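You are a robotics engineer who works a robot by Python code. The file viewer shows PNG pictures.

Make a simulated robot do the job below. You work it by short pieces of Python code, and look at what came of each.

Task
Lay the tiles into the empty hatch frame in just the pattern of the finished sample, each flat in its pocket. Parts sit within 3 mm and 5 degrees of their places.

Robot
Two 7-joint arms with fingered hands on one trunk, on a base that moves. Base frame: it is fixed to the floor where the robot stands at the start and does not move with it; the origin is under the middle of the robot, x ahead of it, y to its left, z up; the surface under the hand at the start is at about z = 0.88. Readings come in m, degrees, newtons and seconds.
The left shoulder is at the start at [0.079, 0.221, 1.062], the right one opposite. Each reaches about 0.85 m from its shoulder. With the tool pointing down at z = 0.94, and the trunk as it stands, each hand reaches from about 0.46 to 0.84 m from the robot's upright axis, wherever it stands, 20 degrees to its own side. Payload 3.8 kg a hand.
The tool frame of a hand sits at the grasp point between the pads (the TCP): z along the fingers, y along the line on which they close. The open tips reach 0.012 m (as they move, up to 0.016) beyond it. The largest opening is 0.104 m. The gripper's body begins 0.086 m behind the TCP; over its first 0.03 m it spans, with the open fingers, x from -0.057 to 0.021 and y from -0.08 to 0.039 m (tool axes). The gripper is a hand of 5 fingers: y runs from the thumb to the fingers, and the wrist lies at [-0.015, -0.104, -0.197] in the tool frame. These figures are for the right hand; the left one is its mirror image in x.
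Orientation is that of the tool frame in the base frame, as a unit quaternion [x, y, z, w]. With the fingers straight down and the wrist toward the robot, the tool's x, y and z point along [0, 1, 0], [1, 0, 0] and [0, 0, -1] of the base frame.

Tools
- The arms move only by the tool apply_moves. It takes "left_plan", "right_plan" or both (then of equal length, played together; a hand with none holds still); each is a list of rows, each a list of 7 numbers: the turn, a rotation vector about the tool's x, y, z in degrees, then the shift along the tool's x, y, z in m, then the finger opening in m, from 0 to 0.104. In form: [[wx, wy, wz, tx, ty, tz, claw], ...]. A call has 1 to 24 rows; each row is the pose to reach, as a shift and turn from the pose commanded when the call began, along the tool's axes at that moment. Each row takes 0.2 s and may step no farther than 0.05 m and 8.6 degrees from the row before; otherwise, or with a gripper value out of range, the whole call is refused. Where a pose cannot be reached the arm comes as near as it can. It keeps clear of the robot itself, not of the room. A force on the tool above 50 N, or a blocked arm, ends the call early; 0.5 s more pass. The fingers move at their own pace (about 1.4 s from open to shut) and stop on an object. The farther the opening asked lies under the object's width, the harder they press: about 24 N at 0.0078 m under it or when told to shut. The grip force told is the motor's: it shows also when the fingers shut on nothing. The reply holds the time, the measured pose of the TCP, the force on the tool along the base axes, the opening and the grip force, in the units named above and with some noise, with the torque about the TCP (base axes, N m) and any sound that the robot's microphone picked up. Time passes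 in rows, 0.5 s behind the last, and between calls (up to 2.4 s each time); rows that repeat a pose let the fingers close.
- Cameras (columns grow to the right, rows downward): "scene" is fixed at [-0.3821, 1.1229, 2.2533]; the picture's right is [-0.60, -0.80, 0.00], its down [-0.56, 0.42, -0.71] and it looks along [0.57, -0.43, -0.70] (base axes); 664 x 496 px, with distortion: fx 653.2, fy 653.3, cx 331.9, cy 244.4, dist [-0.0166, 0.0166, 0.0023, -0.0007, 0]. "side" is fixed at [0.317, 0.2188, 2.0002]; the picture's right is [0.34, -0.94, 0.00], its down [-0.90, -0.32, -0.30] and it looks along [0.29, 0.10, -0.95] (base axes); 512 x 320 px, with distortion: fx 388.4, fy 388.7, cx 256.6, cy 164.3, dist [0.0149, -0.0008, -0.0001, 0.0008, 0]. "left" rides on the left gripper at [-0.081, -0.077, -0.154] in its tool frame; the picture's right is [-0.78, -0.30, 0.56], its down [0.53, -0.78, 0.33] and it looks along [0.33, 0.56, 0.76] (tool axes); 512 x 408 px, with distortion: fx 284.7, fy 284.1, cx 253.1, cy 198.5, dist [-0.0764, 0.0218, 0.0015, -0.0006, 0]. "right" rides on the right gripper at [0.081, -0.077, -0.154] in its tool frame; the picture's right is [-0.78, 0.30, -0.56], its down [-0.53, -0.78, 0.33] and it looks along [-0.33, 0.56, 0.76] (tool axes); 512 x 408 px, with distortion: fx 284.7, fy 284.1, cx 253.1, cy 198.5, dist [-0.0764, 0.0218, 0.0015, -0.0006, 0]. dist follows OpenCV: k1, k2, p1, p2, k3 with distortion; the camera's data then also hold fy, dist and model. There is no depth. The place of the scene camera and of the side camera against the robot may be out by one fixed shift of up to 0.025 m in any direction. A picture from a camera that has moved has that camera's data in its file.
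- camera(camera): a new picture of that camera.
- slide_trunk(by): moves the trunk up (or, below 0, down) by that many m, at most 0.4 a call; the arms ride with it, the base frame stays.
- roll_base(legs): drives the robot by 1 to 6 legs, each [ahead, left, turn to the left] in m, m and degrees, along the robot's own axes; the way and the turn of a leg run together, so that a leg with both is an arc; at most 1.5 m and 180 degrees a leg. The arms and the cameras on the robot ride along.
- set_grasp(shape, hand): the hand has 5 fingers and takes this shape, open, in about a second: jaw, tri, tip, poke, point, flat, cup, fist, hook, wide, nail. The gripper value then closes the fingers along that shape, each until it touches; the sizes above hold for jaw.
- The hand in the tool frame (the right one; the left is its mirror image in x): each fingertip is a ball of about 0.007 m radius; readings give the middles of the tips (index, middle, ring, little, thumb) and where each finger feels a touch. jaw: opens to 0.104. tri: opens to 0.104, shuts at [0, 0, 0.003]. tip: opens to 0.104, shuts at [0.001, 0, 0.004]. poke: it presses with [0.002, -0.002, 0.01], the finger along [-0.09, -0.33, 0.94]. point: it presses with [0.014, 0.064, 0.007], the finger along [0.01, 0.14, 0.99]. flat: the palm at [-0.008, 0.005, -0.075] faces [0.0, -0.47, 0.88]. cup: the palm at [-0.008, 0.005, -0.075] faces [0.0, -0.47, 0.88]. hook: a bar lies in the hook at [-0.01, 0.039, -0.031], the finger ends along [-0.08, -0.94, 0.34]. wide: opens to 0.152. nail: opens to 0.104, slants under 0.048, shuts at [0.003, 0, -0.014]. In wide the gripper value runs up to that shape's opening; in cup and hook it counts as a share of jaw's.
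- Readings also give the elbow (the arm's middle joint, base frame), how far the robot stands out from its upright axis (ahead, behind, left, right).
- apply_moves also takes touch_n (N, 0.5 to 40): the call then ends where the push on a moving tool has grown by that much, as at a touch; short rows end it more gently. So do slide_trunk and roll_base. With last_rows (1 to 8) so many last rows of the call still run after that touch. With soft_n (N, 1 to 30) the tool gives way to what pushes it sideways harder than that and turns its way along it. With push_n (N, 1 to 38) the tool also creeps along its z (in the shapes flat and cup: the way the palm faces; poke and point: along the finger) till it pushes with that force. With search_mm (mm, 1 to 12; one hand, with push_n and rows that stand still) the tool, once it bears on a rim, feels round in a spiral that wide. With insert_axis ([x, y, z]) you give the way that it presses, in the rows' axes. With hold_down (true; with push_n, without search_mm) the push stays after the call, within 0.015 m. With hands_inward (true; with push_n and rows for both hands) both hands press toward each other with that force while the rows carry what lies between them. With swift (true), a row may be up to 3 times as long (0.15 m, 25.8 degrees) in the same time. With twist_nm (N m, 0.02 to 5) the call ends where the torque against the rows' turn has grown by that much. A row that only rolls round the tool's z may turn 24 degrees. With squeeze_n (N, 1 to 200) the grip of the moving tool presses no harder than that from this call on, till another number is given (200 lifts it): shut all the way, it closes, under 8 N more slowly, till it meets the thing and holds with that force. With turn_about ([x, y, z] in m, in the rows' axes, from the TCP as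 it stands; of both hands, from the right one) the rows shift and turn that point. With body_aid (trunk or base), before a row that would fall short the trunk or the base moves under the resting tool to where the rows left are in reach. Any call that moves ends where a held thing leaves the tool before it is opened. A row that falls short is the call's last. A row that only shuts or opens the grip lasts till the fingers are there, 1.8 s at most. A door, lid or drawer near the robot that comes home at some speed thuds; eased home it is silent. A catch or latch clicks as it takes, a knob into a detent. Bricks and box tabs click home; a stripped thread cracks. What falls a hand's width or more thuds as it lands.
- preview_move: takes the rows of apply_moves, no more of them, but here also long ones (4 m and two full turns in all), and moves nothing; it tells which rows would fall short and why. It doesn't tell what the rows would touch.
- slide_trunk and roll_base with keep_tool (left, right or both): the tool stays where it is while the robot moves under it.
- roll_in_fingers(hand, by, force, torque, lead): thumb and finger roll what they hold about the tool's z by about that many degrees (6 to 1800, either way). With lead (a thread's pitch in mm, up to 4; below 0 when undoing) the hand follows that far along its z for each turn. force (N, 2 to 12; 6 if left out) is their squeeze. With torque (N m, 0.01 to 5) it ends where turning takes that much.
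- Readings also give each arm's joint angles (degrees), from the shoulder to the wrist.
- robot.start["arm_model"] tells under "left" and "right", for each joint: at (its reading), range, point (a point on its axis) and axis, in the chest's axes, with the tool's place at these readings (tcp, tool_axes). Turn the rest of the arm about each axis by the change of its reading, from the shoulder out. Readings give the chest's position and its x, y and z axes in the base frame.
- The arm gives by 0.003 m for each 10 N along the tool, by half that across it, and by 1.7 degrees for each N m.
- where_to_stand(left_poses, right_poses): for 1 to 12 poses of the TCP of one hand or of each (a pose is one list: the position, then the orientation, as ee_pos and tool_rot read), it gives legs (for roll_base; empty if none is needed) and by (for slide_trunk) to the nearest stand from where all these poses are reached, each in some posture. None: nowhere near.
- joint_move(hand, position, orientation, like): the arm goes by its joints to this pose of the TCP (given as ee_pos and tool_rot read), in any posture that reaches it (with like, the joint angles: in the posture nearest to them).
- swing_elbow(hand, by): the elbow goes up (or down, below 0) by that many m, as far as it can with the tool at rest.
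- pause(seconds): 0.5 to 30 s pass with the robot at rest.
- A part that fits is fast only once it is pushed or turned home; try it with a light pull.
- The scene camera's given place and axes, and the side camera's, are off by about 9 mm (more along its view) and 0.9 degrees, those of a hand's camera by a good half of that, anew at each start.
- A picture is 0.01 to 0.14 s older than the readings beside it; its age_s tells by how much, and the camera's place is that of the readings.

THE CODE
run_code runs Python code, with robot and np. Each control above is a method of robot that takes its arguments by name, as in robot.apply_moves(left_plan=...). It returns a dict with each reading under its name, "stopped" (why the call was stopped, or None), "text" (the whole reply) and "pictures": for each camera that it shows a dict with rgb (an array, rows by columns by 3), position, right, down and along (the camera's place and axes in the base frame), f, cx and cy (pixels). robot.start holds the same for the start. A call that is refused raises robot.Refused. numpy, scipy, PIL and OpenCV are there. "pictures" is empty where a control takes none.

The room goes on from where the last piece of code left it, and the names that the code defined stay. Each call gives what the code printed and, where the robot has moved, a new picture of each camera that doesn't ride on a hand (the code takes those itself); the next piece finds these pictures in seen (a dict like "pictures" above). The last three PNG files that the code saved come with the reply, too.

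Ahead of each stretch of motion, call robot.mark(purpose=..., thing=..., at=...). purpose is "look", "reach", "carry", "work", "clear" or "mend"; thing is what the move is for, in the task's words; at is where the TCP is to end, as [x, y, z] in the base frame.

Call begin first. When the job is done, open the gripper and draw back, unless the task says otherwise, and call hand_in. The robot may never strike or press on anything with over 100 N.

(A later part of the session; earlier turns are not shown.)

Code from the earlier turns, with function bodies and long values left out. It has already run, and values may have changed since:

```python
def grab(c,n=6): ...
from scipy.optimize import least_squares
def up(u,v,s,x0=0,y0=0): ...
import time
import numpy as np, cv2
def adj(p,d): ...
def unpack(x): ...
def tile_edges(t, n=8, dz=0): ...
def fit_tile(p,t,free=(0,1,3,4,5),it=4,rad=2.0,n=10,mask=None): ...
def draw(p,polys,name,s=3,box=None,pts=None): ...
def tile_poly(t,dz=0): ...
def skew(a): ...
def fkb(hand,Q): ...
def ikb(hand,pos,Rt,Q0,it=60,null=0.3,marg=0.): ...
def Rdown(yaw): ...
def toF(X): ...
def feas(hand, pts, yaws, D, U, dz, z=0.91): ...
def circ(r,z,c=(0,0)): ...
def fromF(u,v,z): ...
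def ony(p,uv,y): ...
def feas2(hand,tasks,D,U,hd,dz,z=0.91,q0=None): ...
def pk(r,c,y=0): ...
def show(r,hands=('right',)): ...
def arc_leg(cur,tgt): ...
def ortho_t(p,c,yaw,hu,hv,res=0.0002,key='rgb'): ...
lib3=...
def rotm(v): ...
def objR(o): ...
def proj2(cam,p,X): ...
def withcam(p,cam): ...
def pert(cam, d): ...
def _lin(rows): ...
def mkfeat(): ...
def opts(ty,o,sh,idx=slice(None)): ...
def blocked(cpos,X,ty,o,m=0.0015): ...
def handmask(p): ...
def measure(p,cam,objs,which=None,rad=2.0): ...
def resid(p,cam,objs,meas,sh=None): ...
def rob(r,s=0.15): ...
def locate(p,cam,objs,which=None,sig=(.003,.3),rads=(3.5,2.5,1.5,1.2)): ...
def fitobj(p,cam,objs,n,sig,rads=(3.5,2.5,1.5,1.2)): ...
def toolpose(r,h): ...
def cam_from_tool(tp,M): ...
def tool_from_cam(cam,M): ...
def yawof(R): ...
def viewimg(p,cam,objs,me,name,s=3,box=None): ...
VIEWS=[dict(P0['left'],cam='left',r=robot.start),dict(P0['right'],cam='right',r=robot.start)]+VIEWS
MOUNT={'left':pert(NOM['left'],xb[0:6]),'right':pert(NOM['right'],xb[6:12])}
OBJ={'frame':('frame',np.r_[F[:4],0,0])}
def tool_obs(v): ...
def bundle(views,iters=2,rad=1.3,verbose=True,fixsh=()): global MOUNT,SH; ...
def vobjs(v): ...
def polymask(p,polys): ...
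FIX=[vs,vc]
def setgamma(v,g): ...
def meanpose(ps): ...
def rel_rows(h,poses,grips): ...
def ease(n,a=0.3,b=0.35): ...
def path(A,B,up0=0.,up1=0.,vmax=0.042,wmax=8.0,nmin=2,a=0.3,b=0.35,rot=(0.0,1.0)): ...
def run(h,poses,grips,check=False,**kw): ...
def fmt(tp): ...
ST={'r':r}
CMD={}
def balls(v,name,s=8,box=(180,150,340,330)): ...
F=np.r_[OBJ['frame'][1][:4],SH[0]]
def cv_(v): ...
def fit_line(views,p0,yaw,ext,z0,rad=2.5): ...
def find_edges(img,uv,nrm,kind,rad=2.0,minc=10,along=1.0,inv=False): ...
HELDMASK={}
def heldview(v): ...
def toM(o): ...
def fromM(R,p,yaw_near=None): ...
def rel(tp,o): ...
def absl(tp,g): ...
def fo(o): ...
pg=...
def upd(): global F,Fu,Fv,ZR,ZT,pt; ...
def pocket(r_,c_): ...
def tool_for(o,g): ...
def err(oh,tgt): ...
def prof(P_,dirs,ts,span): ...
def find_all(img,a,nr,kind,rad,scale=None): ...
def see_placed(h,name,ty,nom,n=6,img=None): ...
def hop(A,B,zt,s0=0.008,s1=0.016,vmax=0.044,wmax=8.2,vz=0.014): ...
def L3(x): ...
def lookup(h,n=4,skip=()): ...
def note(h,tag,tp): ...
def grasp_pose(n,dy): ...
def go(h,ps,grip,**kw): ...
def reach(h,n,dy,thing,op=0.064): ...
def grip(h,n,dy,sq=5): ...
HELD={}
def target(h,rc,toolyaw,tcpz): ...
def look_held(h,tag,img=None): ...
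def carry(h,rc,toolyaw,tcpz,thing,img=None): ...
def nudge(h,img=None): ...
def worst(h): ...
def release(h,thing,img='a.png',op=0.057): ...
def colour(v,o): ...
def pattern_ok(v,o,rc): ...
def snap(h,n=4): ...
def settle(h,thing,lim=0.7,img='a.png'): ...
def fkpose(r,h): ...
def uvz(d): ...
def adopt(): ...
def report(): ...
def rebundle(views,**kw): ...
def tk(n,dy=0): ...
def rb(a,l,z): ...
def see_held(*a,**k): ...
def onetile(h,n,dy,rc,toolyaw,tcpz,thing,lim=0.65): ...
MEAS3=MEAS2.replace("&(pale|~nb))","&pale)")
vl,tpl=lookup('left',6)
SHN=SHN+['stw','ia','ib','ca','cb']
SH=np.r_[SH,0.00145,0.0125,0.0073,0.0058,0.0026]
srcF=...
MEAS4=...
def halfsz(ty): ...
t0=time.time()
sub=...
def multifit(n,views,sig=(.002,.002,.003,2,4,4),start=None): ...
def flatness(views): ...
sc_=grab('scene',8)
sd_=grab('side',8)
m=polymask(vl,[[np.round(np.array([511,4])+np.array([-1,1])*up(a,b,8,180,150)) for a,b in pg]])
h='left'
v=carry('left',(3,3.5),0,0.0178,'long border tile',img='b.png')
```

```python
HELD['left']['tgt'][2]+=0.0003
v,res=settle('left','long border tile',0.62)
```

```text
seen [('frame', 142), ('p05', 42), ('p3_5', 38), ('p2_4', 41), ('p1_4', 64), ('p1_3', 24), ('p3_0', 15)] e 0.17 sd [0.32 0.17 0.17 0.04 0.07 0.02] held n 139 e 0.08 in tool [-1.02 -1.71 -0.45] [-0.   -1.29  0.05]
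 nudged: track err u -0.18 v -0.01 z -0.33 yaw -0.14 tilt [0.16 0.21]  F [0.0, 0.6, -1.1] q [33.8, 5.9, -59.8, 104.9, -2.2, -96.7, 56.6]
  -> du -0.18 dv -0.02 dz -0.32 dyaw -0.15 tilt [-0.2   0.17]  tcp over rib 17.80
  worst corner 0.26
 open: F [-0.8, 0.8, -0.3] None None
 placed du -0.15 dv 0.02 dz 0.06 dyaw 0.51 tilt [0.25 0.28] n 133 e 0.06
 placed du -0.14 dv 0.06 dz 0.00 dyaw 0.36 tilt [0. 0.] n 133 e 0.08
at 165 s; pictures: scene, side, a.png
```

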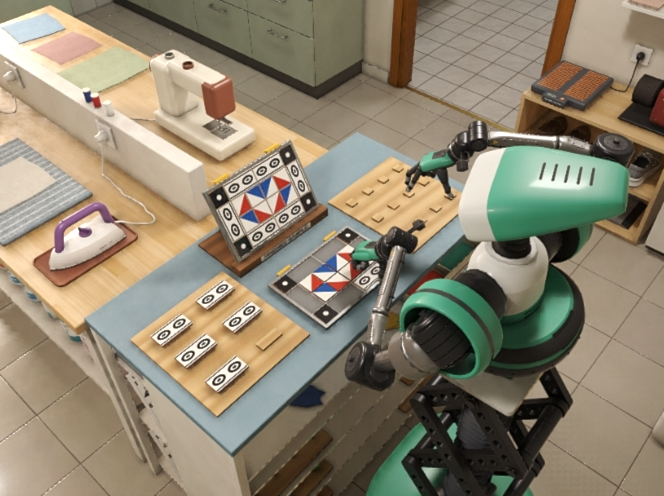

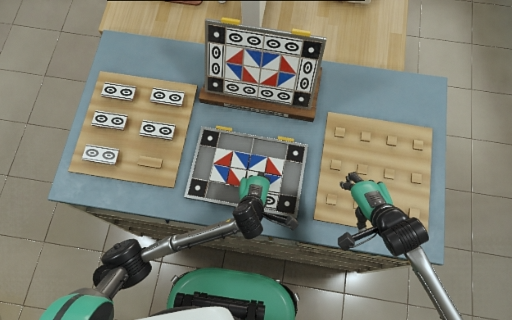

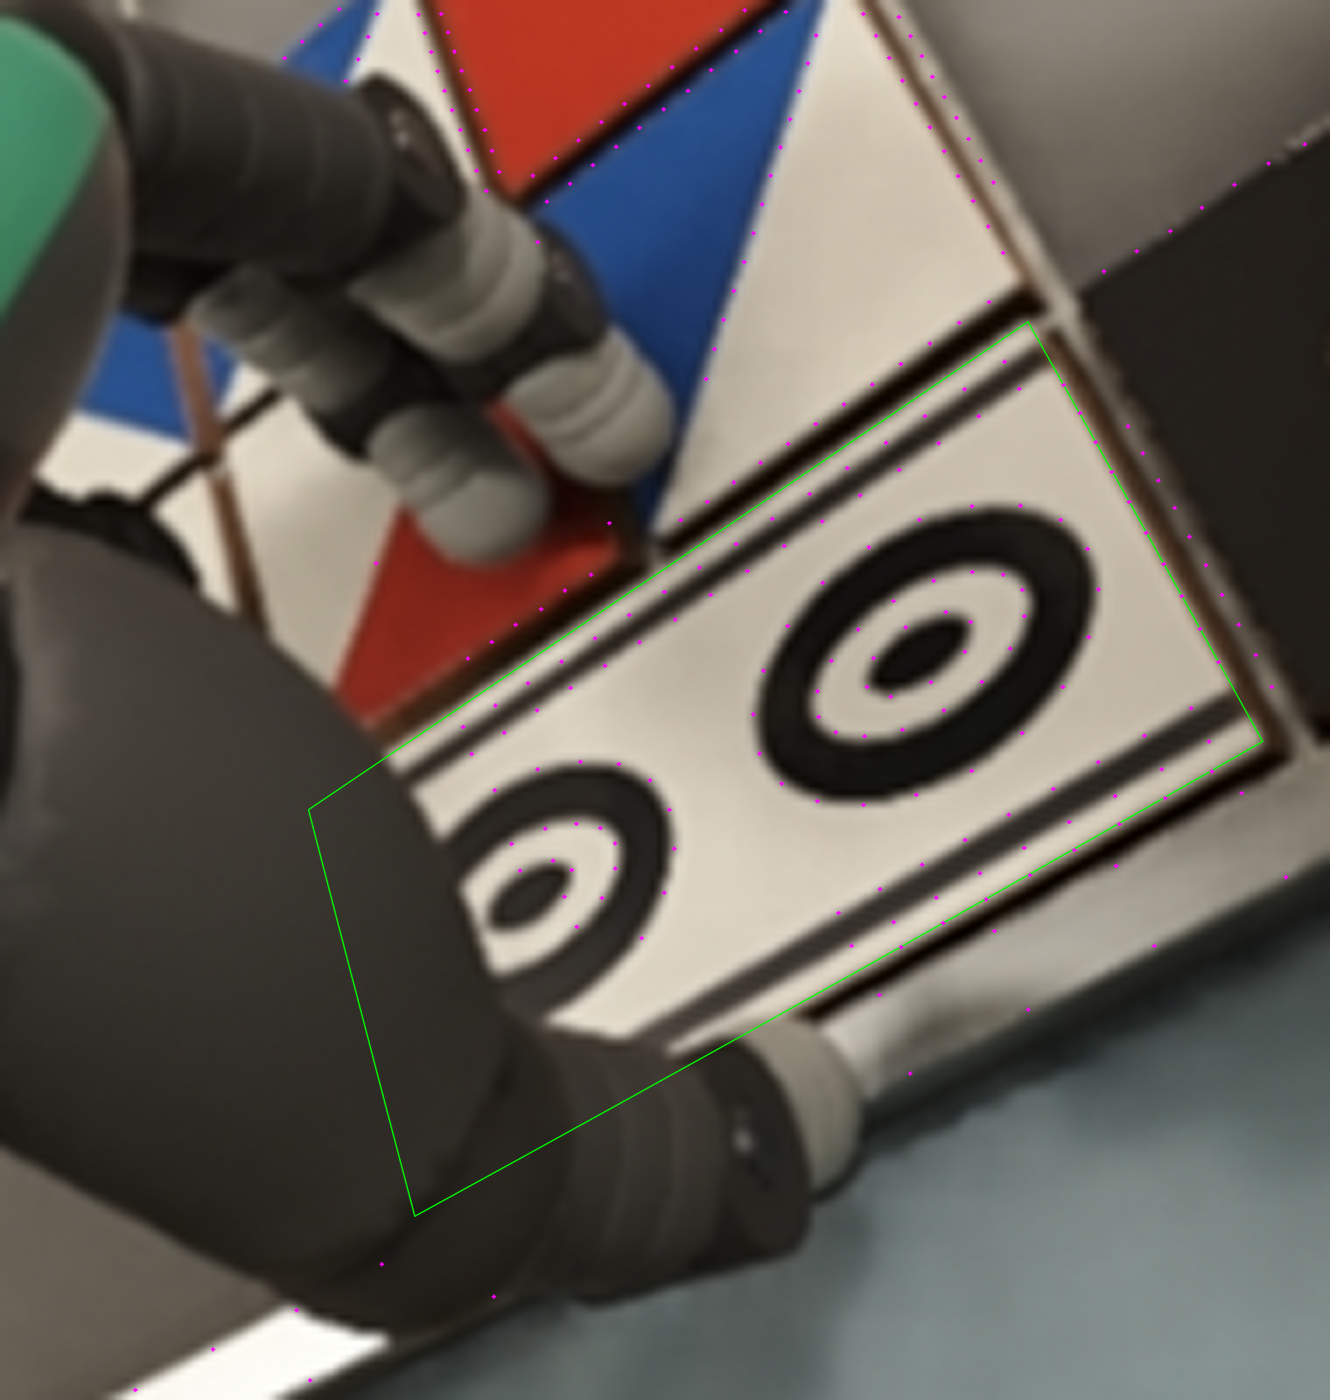

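```python
def onetile(h,n,dy,rc,toolyaw,tcpz,thing,lim=0.65):
    v=reach(h,n,dy,thing)
    v=grip(h,n,dy,sq=6)
    v=carry(h,rc,toolyaw,tcpz,thing,img='b.png')
    return settle(h,thing,lim)
v,res=onetile('left','E1',0,(1.5,5),-90,0.0177,'long border tile')
```

```text
at E1: track err u 0.31 v -0.85 z -0.71 yaw 0.32 tilt [-0.08 -0.04]  F [0.4, 0.3, -0.3] q [33.7, 36.2, -27.7, 90.1, 31.0, -68.2, 22.8]
  seen [('frame', 17), ('D1', 77), ('E1', 119), ('E2', 32), ('p0_0', 36)] e 0.08 rows 15
 grip: track err u -0.36 v -0.13 z -0.18 yaw -0.18 tilt [-0.09 -0.02]  F [-0.1, 0.8, -0.6] q [33.9, 36.3, -27.7, 89.8, 31.5, -68.1, 22.1]
  w 0.0447 gf 6.2 [[-0.0092, 0.0243, 0.0041], [0.0079, 0.0234, 0.0042], None, None, [-0.0002, -0.025, 0.0024]] 
  tile moved du -0.16 dv 1.23 dz 0.02 dyaw 0.06 tilt [ 0.01 -0.  ] in tool [-0.23 -0.14 -0.2 ] n 140 e 0.08
 seen [('frame', 35), ('p05', 12), ('p3_5', 41), ('p2_4', 45), ('p1_4', 29), ('p2_3', 26), ('p3_3.5', 136)] e 0.18 sd [0.24 0.32 0.16 0.1  0.08 0.05] held n 138 e 0.12 in tool [ 0.06 -0.72  0.31] [0.19 0.51 0.13]
 over pocket (17 rows): track err u -0.40 v 0.31 z -0.80 yaw -0.23 tilt [0.03 0.11]  F [-0.4, -0.4, -0.1] q [61.8, -2.6, -61.2, 56.7, 74.3, -68.5, -47.8]
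  -> du -0.98 dv 0.61 dz 2.69 dyaw -0.36 tilt [-0.24  0.4 ]  tcp over rib 20.90
 seen [('frame', 34), ('p05', 13), ('p3_5', 38), ('p2_4', 43), ('p1_4', 34), ('p2_3', 25), ('p3_3.5', 132)] e 0.19 sd [0.23 0.32 0.15 0.1  0.08 0.05] held n 137 e 0.12 in tool [ 0.05 -0.73  0.3 ] [0.21 0.52 0.13]
 nudged: track err u -0.47 v 0.69 z -0.06 yaw 0.19 tilt [-0.01 -0.04]  F [-0.1, -0.1, -0.8] q [63.0, -1.9, -64.4, 56.1, 77.6, -66.3, -47.4]
  -> du -0.48 dv 0.68 dz -0.05 dyaw 0.19 tilt [-0.01  0.05]  tcp over rib 18.16
  worst corner 0.77
 seen [('frame', 35), ('p05', 13), ('p3_5', 36), ('p2_4', 45), ('p1_4', 31), ('p2_3', 25), ('p3_3.5', 132)] e 0.18 sd [0.24 0.35 0.17 0.11 0.08 0.05] held n 136 e 0.12 in tool [ 0.56 -0.85  0.23] [-0.06 -0.09  1.83]
 nudged: track err u -0.14 v -0.72 z 0.38 yaw 0.16 tilt [ 0.01 -0.04]  F [0.3, 0.3, -1.5] q [64.7, -1.0, -67.9, 56.4, 81.0, -64.5, -46.8]
  -> du -0.26 dv -0.21 dz 0.44 dyaw -1.53 tilt [ 0.29 -0.57]  tcp over rib 18.58
  worst corner 1.56
not released
at 175 s; pictures: scene, side, b.png
```

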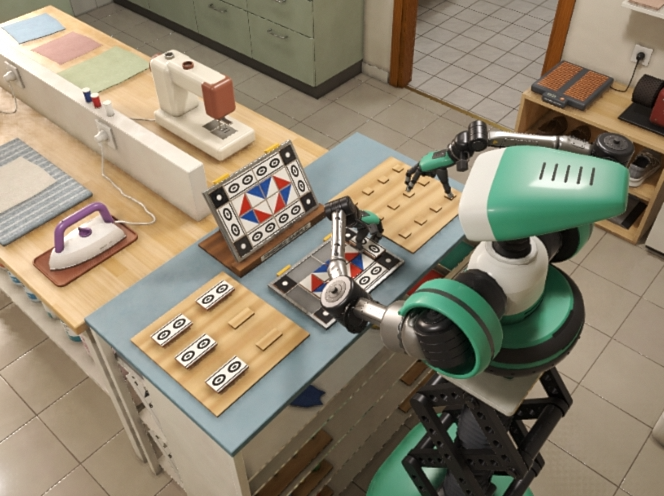

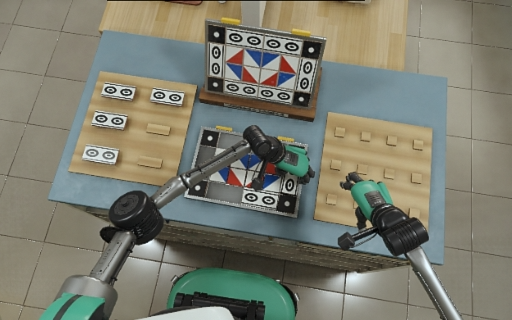

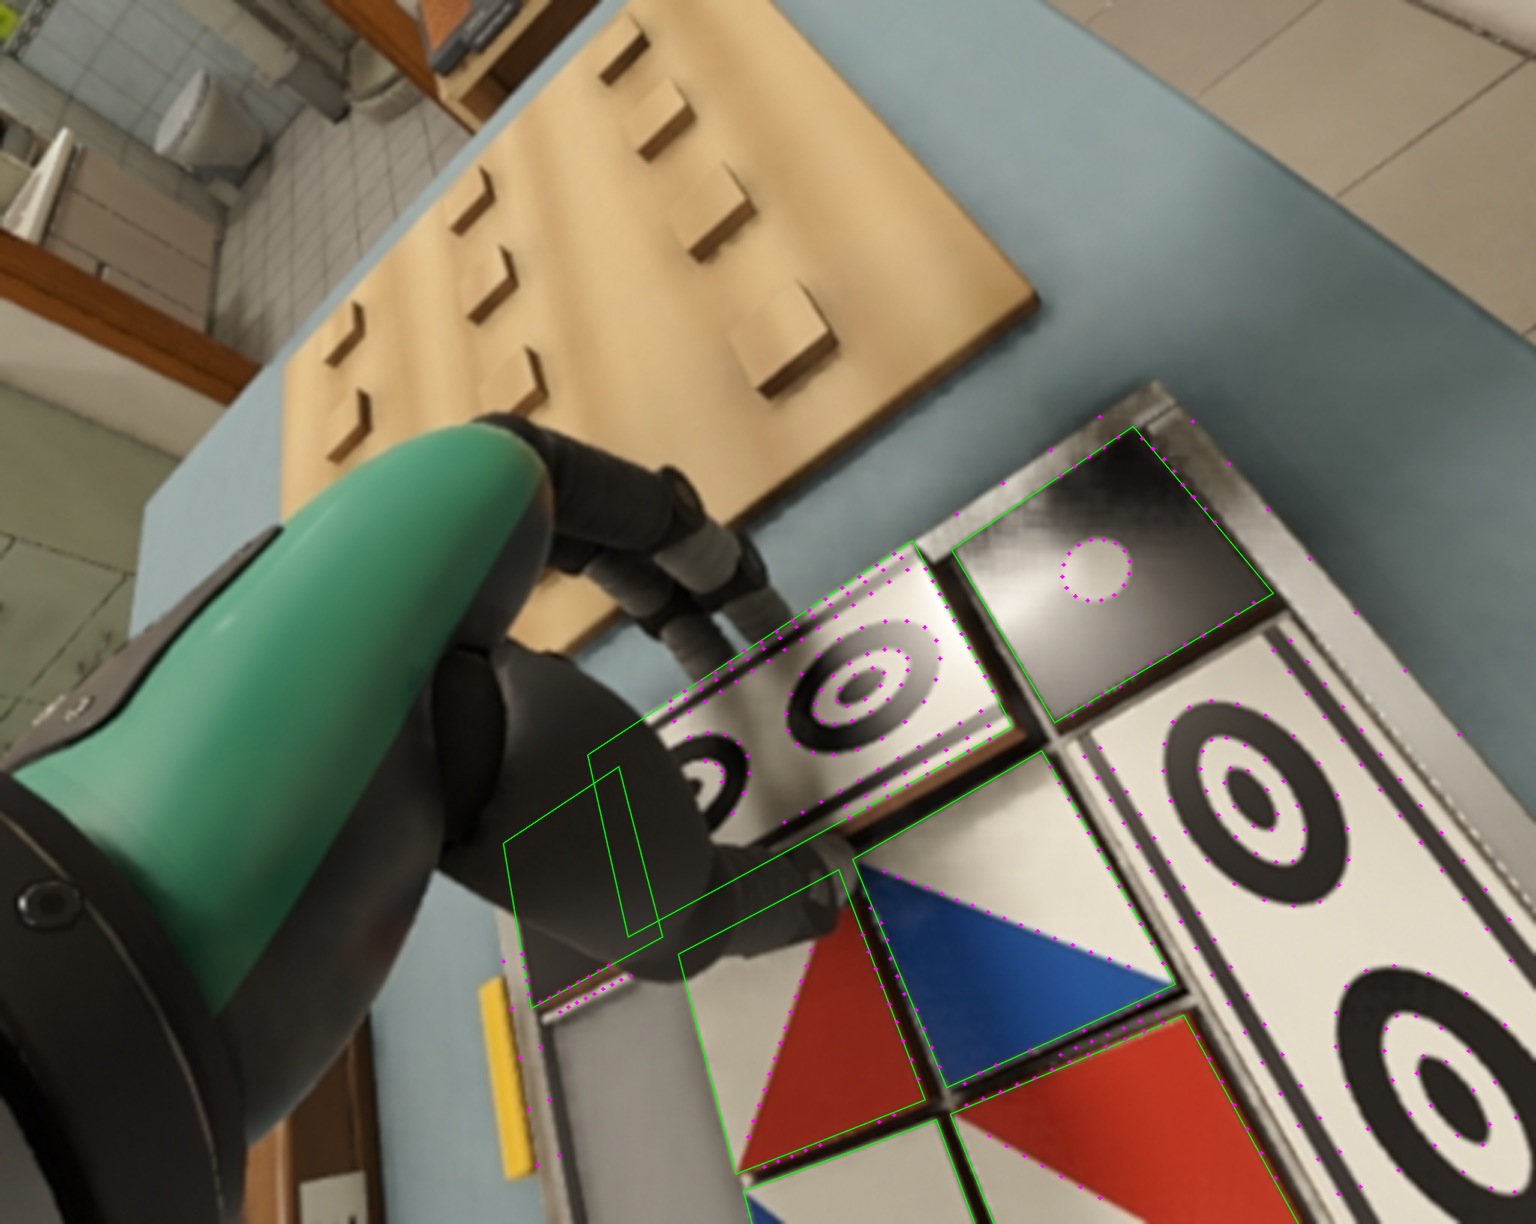

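```python
v=look_held('left','check',img='a.png'); print(worst('left')); print(HELD['left']['oh'], CMD['left'])
```

```text
seen [('frame', 35), ('p05', 13), ('p3_5', 37), ('p2_4', 45), ('p1_4', 32), ('p2_3', 25), ('p3_3.5', 132)] e 0.18 sd [0.24 0.34 0.16 0.1  0.08 0.05] held n 136 e 0.12 in tool [ 0.56 -0.85  0.23] [-0.07 -0.09  1.82]
 check: track err u -0.00 v 0.00 z 0.02 yaw -0.00 tilt [-0.02  0.  ]  F [0.3, 0.3, -1.5] q [64.7, -1.0, -67.9, 56.4, 81.0, -64.5, -46.8]
  -> du -0.26 dv -0.21 dz 0.46 dyaw -1.53 tilt [ 0.32 -0.57]  tcp over rib 18.60
1.5539877004195104
[  0.6325   0.2175   0.912  -82.0414   0.3224  -0.5698] (array([[ 0.9861,  0.1658, -0.0092],
       [ 0.1658, -0.9862, -0.0056],
       [-0.01  ,  0.004 , -0.9999]]), array([0.6321, 0.2165, 0.9122]))
at 175 s; pictures: a.png
```

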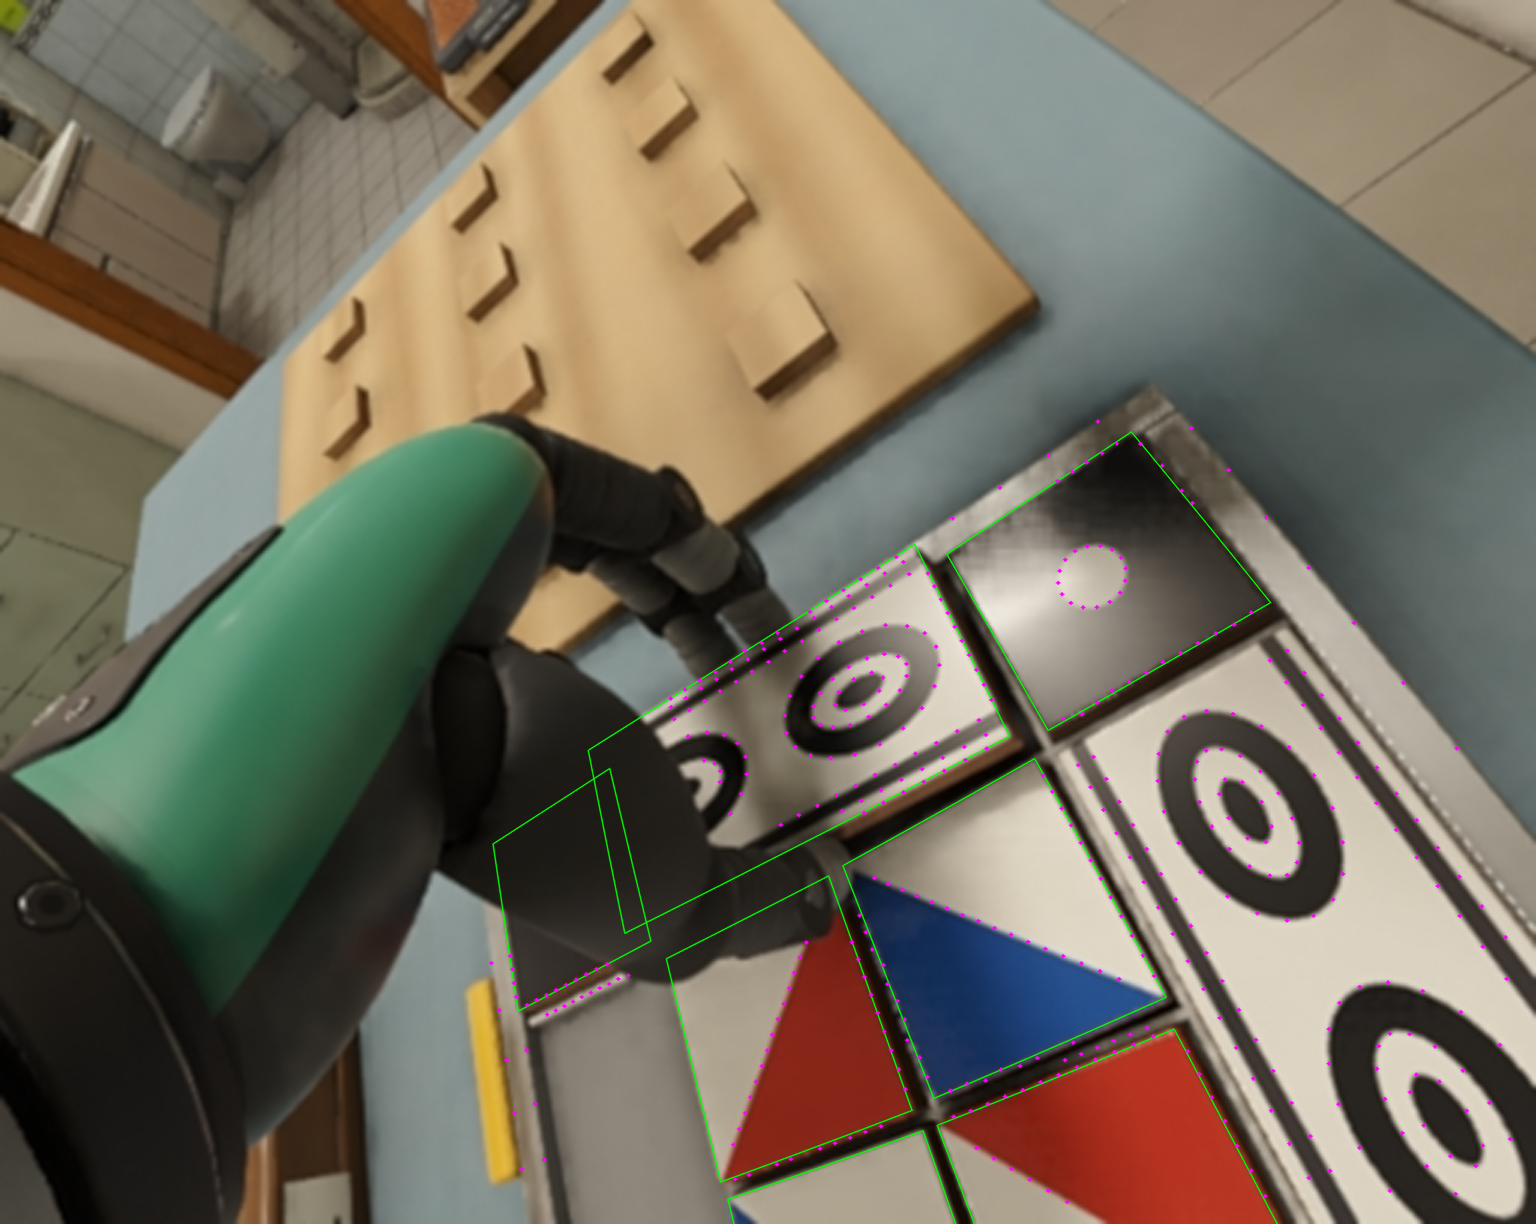

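```python
v,res=settle('left','long border tile',0.65)
```

```text
seen [('frame', 35), ('p05', 12), ('p3_5', 35), ('p2_4', 48), ('p1_4', 34), ('p2_3', 23), ('p3_3.5', 130)] e 0.18 sd [0.26 0.34 0.17 0.1  0.09 0.05] held n 137 e 0.13 in tool [ 0.03 -0.92  0.24] [-0.11 -0.14  0.57]
 nudged: track err u 0.67 v 0.64 z 0.15 yaw -0.26 tilt [-0.05  0.34]  F [-0.6, 1.0, -0.9] q [64.7, -0.8, -68.2, 57.2, 79.9, -63.8, -44.9]
  -> du 0.61 dv 0.10 dz 0.14 dyaw 1.00 tilt [ 0.03 -0.4 ]  tcp over rib 18.29
  worst corner 1.49
tile moved in the hand or bad fit 0.5424318570298191 1.2591366482361295
at 176 s; pictures: scene, side
```

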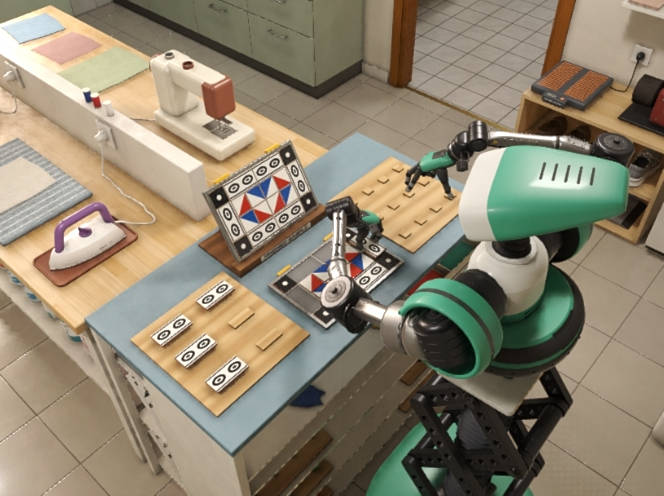

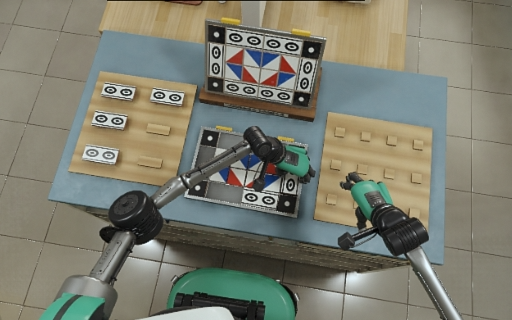

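```python
print(ST['r']['text'])
import dis
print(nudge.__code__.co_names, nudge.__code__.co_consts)
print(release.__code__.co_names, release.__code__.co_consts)
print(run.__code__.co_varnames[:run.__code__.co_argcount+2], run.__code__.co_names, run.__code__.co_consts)
v=look_held('left','check',img='a.png')
```

```text
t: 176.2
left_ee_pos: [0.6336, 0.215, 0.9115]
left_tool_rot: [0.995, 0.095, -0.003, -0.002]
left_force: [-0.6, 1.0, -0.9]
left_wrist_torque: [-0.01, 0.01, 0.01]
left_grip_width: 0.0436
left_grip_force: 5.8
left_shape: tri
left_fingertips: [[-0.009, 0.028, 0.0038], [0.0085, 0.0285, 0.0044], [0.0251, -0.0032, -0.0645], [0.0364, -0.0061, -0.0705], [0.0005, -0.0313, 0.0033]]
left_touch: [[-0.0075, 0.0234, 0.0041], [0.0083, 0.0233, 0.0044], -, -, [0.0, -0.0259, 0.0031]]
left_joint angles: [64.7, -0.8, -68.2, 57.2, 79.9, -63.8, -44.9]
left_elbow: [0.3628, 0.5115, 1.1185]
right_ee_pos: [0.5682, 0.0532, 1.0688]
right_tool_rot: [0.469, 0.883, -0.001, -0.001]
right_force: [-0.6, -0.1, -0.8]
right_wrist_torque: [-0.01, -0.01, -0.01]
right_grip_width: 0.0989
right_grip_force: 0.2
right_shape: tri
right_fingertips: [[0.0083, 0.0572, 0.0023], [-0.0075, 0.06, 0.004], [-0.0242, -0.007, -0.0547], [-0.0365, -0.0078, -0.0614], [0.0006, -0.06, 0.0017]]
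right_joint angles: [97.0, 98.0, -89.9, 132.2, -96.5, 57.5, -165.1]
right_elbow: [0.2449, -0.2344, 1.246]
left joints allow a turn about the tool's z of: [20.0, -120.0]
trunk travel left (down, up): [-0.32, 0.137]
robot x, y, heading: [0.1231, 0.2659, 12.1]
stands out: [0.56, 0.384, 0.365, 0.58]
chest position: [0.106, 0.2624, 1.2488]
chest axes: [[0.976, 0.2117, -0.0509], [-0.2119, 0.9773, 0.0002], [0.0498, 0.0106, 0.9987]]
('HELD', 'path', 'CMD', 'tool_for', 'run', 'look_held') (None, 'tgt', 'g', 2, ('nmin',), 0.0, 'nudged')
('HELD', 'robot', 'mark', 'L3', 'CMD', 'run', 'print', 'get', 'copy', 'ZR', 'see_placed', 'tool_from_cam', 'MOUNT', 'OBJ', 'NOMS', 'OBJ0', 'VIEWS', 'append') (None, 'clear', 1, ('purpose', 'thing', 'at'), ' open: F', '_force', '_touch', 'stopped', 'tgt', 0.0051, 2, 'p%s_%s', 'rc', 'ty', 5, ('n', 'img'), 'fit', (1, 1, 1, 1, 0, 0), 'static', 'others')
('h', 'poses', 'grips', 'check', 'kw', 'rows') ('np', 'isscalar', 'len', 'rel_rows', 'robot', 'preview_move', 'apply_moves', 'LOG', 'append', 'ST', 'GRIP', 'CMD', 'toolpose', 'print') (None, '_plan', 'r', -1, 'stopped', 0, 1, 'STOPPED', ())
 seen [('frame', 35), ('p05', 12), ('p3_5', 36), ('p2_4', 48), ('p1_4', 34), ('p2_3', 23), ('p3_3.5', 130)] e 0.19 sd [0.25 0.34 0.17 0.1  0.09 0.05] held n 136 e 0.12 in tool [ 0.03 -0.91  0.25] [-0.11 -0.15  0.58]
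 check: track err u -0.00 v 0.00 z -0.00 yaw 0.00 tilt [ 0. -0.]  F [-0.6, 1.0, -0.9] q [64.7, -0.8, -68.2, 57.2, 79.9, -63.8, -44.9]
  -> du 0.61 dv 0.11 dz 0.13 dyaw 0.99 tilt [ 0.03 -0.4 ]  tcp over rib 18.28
at 176 s; pictures: a.png
```

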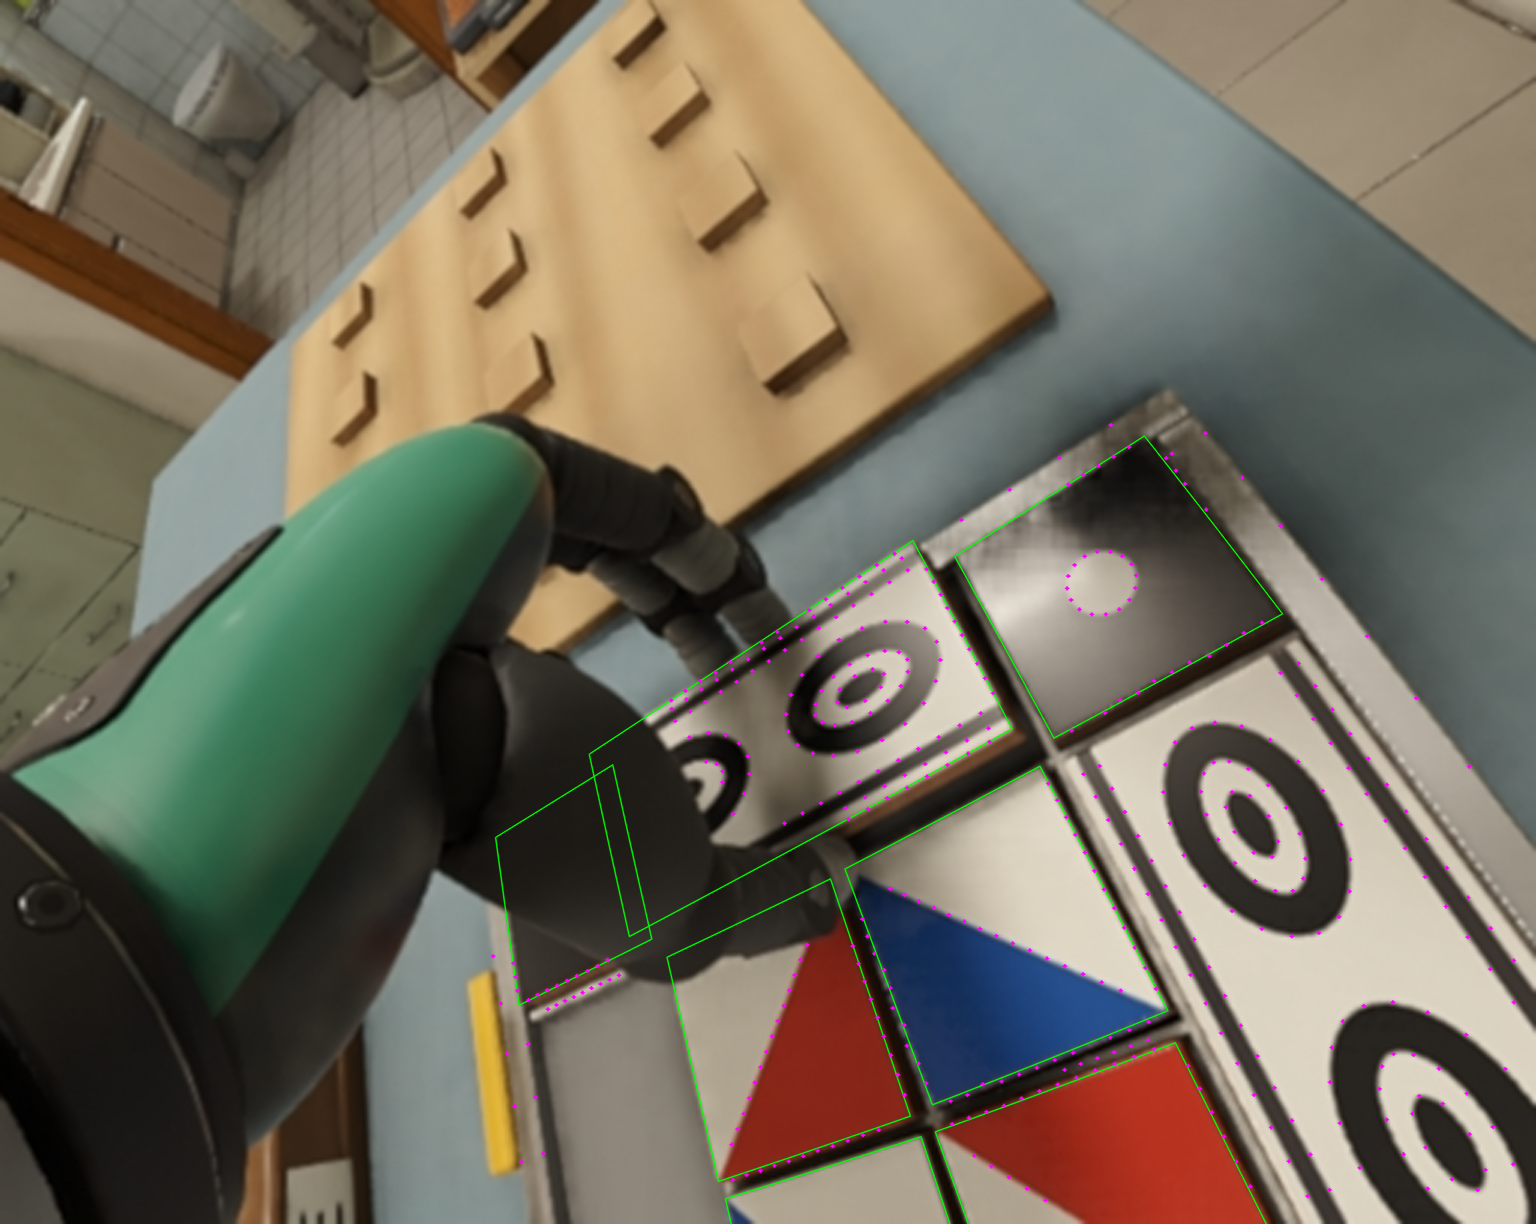

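```python
v,res=settle('left','long border tile',0.7)
```

```text
seen [('frame', 34), ('p05', 12), ('p3_5', 36), ('p2_4', 47), ('p1_4', 34), ('p2_3', 25), ('p3_3.5', 131)] e 0.18 sd [0.26 0.32 0.16 0.1  0.09 0.05] held n 137 e 0.12 in tool [ 0.04 -0.9   0.28] [-0.15 -0.16  0.57]
 nudged: track err u -0.19 v 0.08 z -0.65 yaw 0.02 tilt [-0.   -0.27]  F [-0.9, 0.2, -0.7] q [64.6, -0.6, -68.3, 57.5, 79.9, -63.8, -46.0]
  -> du -0.18 dv 0.09 dz -0.68 dyaw 0.02 tilt [0.08 0.26]  tcp over rib 17.50
  worst corner 0.19
 open: F [0.4, 0.7, -0.7] None None
 placed du 0.01 dv 0.36 dz -0.55 dyaw -0.33 tilt [0.82 0.44] n 130 e 0.10
 placed du -0.21 dv 0.12 dz 0.00 dyaw -0.57 tilt [ 0. -0.] n 130 e 0.11
at 179 s; pictures: scene, side, a.png
```

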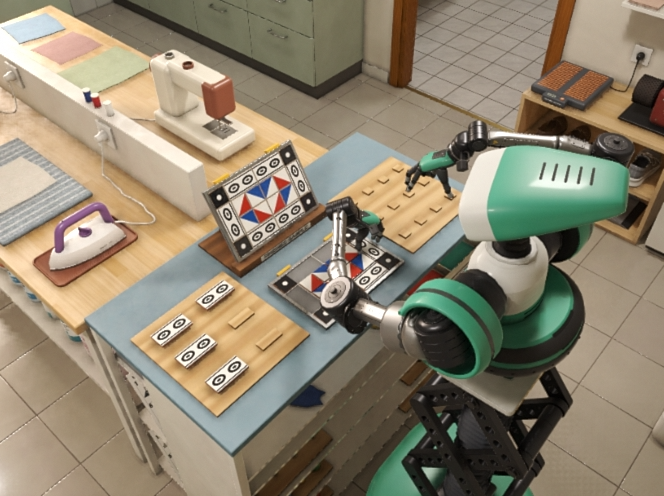

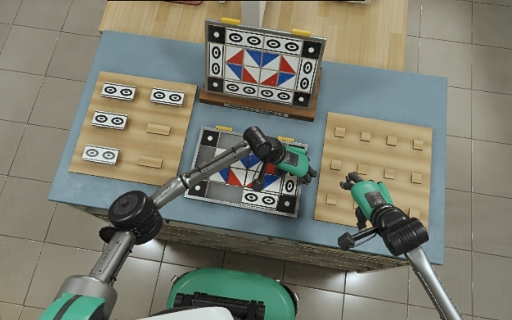

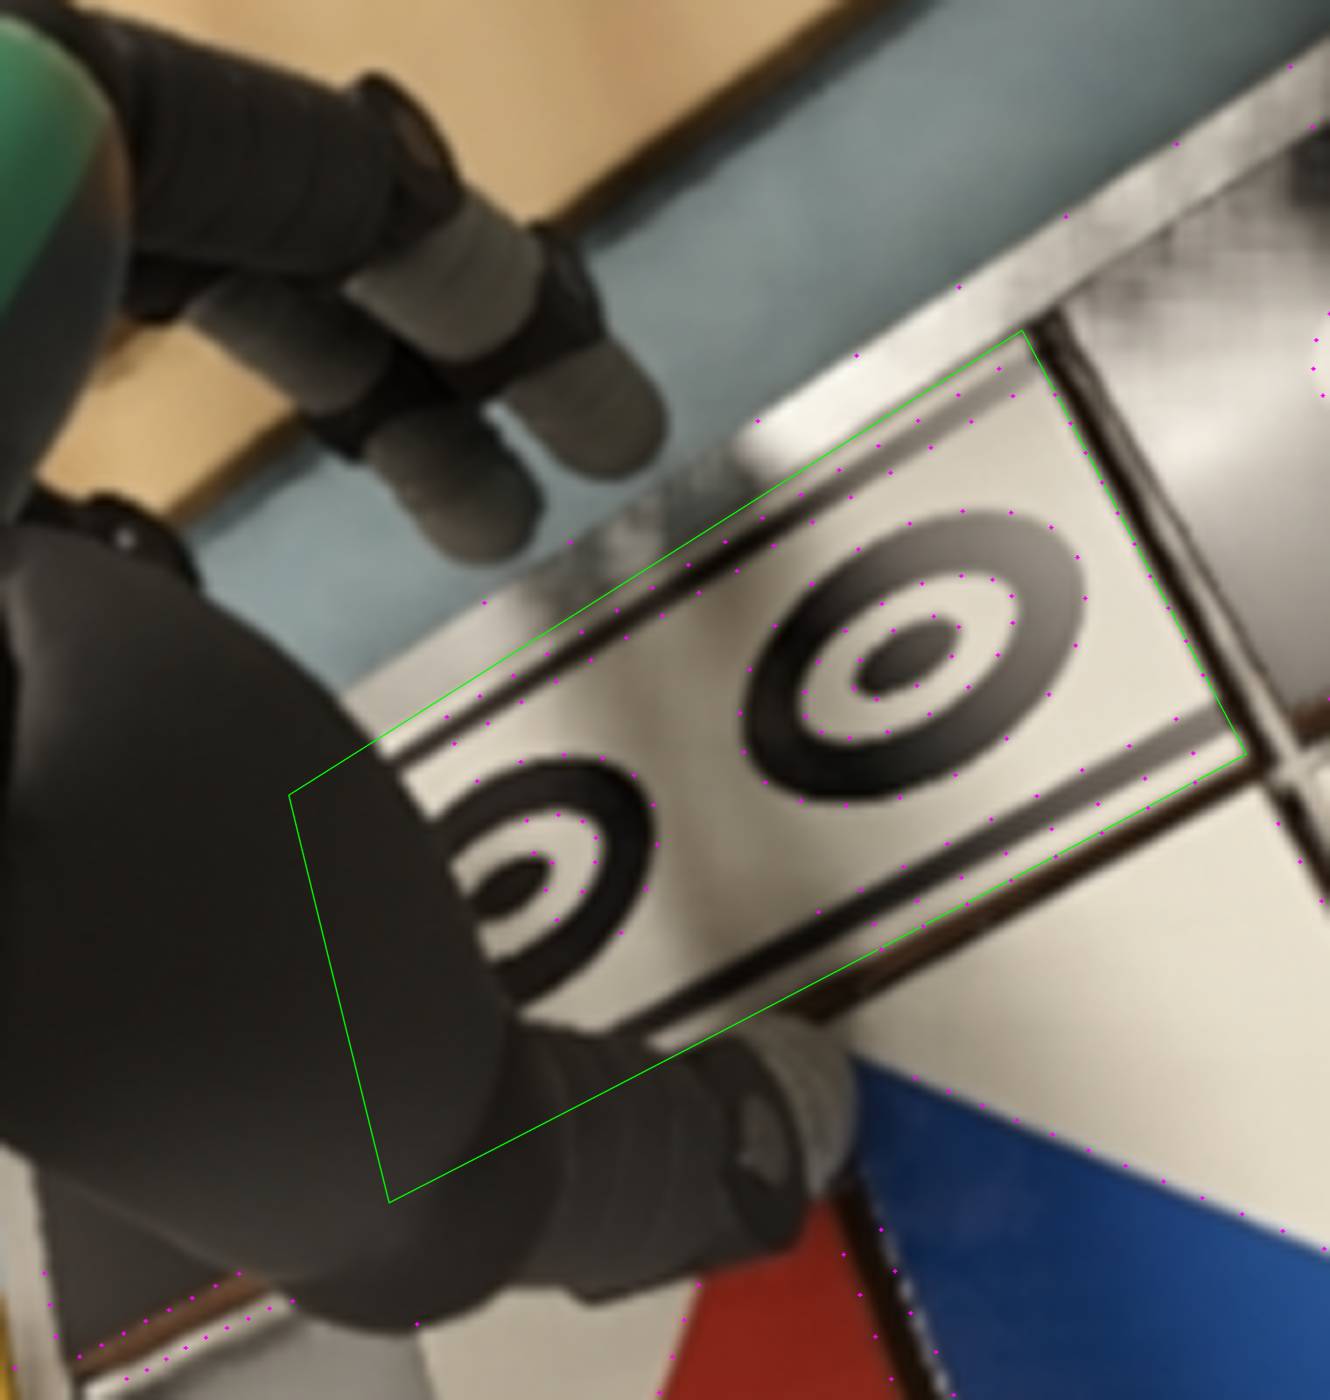

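```python
for n in ('D1','D2','E2','F2'): print(n, OBJ[n])
v,res=onetile('left','D1',0,(0,3.5),0,0.0177,'long border tile')
```

```text
D1 ('l', array([ 0.7464,  0.6598,  0.9056, 10.8977,  0.    ,  0.    ]))
D2 ('l', array([ 0.7114,  0.8095,  0.9056, 10.7637,  0.    ,  0.    ]))
E2 ('l', array([ 0.6147,  0.792 ,  0.9056, 10.8479,  0.    ,  0.    ]))
F2 ('l', array([ 0.5067,  0.7671,  0.9056, 10.828 ,  0.    ,  0.    ]))
 at D1: track err u -0.34 v -1.32 z 0.38 yaw 0.34 tilt [ 0.14 -0.15]  F [0.3, 0.2, -0.1] q [65.6, 28.6, -60.2, 50.6, 49.8, -51.0, 20.2]
  seen [('D1', 124), ('D2', 65)] e 0.08 rows 17
 grip: track err u 0.17 v -0.37 z 0.30 yaw -0.15 tilt [-0.05 -0.03]  F [-0.2, 0.1, -0.8] q [65.6, 28.6, -60.2, 50.7, 49.7, -51.0, 20.2]
  w 0.0437 gf 6.1 [[-0.0076, 0.0231, 0.0048], [0.0092, 0.0229, 0.0043], None, None, [-0.0002, -0.0251, 0.0037]] 
  tile moved du -0.19 dv -0.61 dz 0.01 dyaw -0.07 tilt [-0.01 -0.  ] in tool [-0.01 -0.41  0.67] n 138 e 0.08
 seen [('frame', 55), ('p05', 40), ('p2_4', 29), ('p1_1', 30), ('p1_2', 35), ('p1_4', 50), ('p1_3', 22), ('p2_3', 6), ('p0_0', 14), ('p1.5_5', 136)] e 0.19 sd [0.17 0.29 0.15 0.09 0.06 0.04] held n 139 e 0.08 in tool [-0.33 -0.89  0.62] [ 0.16 -0.42  0.18]
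 over pocket (14 rows): track err u -0.23 v 0.07 z -0.18 yaw 0.14 tilt [0.18 0.72]  F [0.2, -0.4, -1.1] q [64.1, 3.6, -72.8, 69.4, 25.6, -74.0, 62.1]
  -> du 0.09 dv -0.42 dz 3.87 dyaw -0.03 tilt [-0.84 -0.12]  tcp over rib 21.52
 seen [('frame', 47), ('p05', 43), ('p2_4', 29), ('p1_1', 29), ('p1_2', 36), ('p1_4', 48), ('p1_3', 20), ('p2_3', 6), ('p0_0', 6), ('p1.5_5', 133)] e 0.18 sd [0.17 0.27 0.14 0.09 0.06 0.04] held n 139 e 0.08 in tool [-0.32 -0.89  0.64] [ 0.13 -0.43  0.17]
 nudged: track err u 0.34 v -1.10 z -0.83 yaw -0.06 tilt [-0.19  0.09]  F [1.0, 0.3, -1.1] q [63.5, 3.8, -73.3, 69.8, 24.6, -73.4, 62.9]
  -> du 0.33 dv -1.10 dz -0.85 dyaw -0.05 tilt [-0.09 -0.19]  tcp over rib 16.83
  worst corner 1.16
 seen [('frame', 48), ('p05', 40), ('p2_4', 28), ('p1_1', 28), ('p1_2', 36), ('p1_4', 49), ('p1_3', 21), ('p2_3', 5), ('p0_0', 12), ('p1.5_5', 129)] e 0.18 sd [0.17 0.26 0.13 0.08 0.06 0.04] held n 139 e 0.08 in tool [-0.32 -0.89  0.62] [ 0.17 -0.43  0.17]
 nudged: track err u -0.46 v 0.15 z -0.39 yaw -0.05 tilt [ 0.22 -0.31]  F [0.2, -0.9, -0.4] q [63.6, 3.8, -73.4, 69.7, 24.2, -73.4, 62.9]
  -> du -0.45 dv 0.15 dz -0.39 dyaw -0.05 tilt [0.31 0.17]  tcp over rib 17.29
  worst corner 0.50
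 open: F [-0.3, 1.5, -0.5] None None
 placed du -0.03 dv 0.85 dz -0.27 dyaw 0.16 tilt [-0.16  0.3 ] n 134 e 0.08
 placed du 0.08 dv 0.71 dz -0.00 dyaw 0.07 tilt [-0.  0.] n 134 e 0.10
at 190 s; pictures: scene, side, b.png, a.png
```

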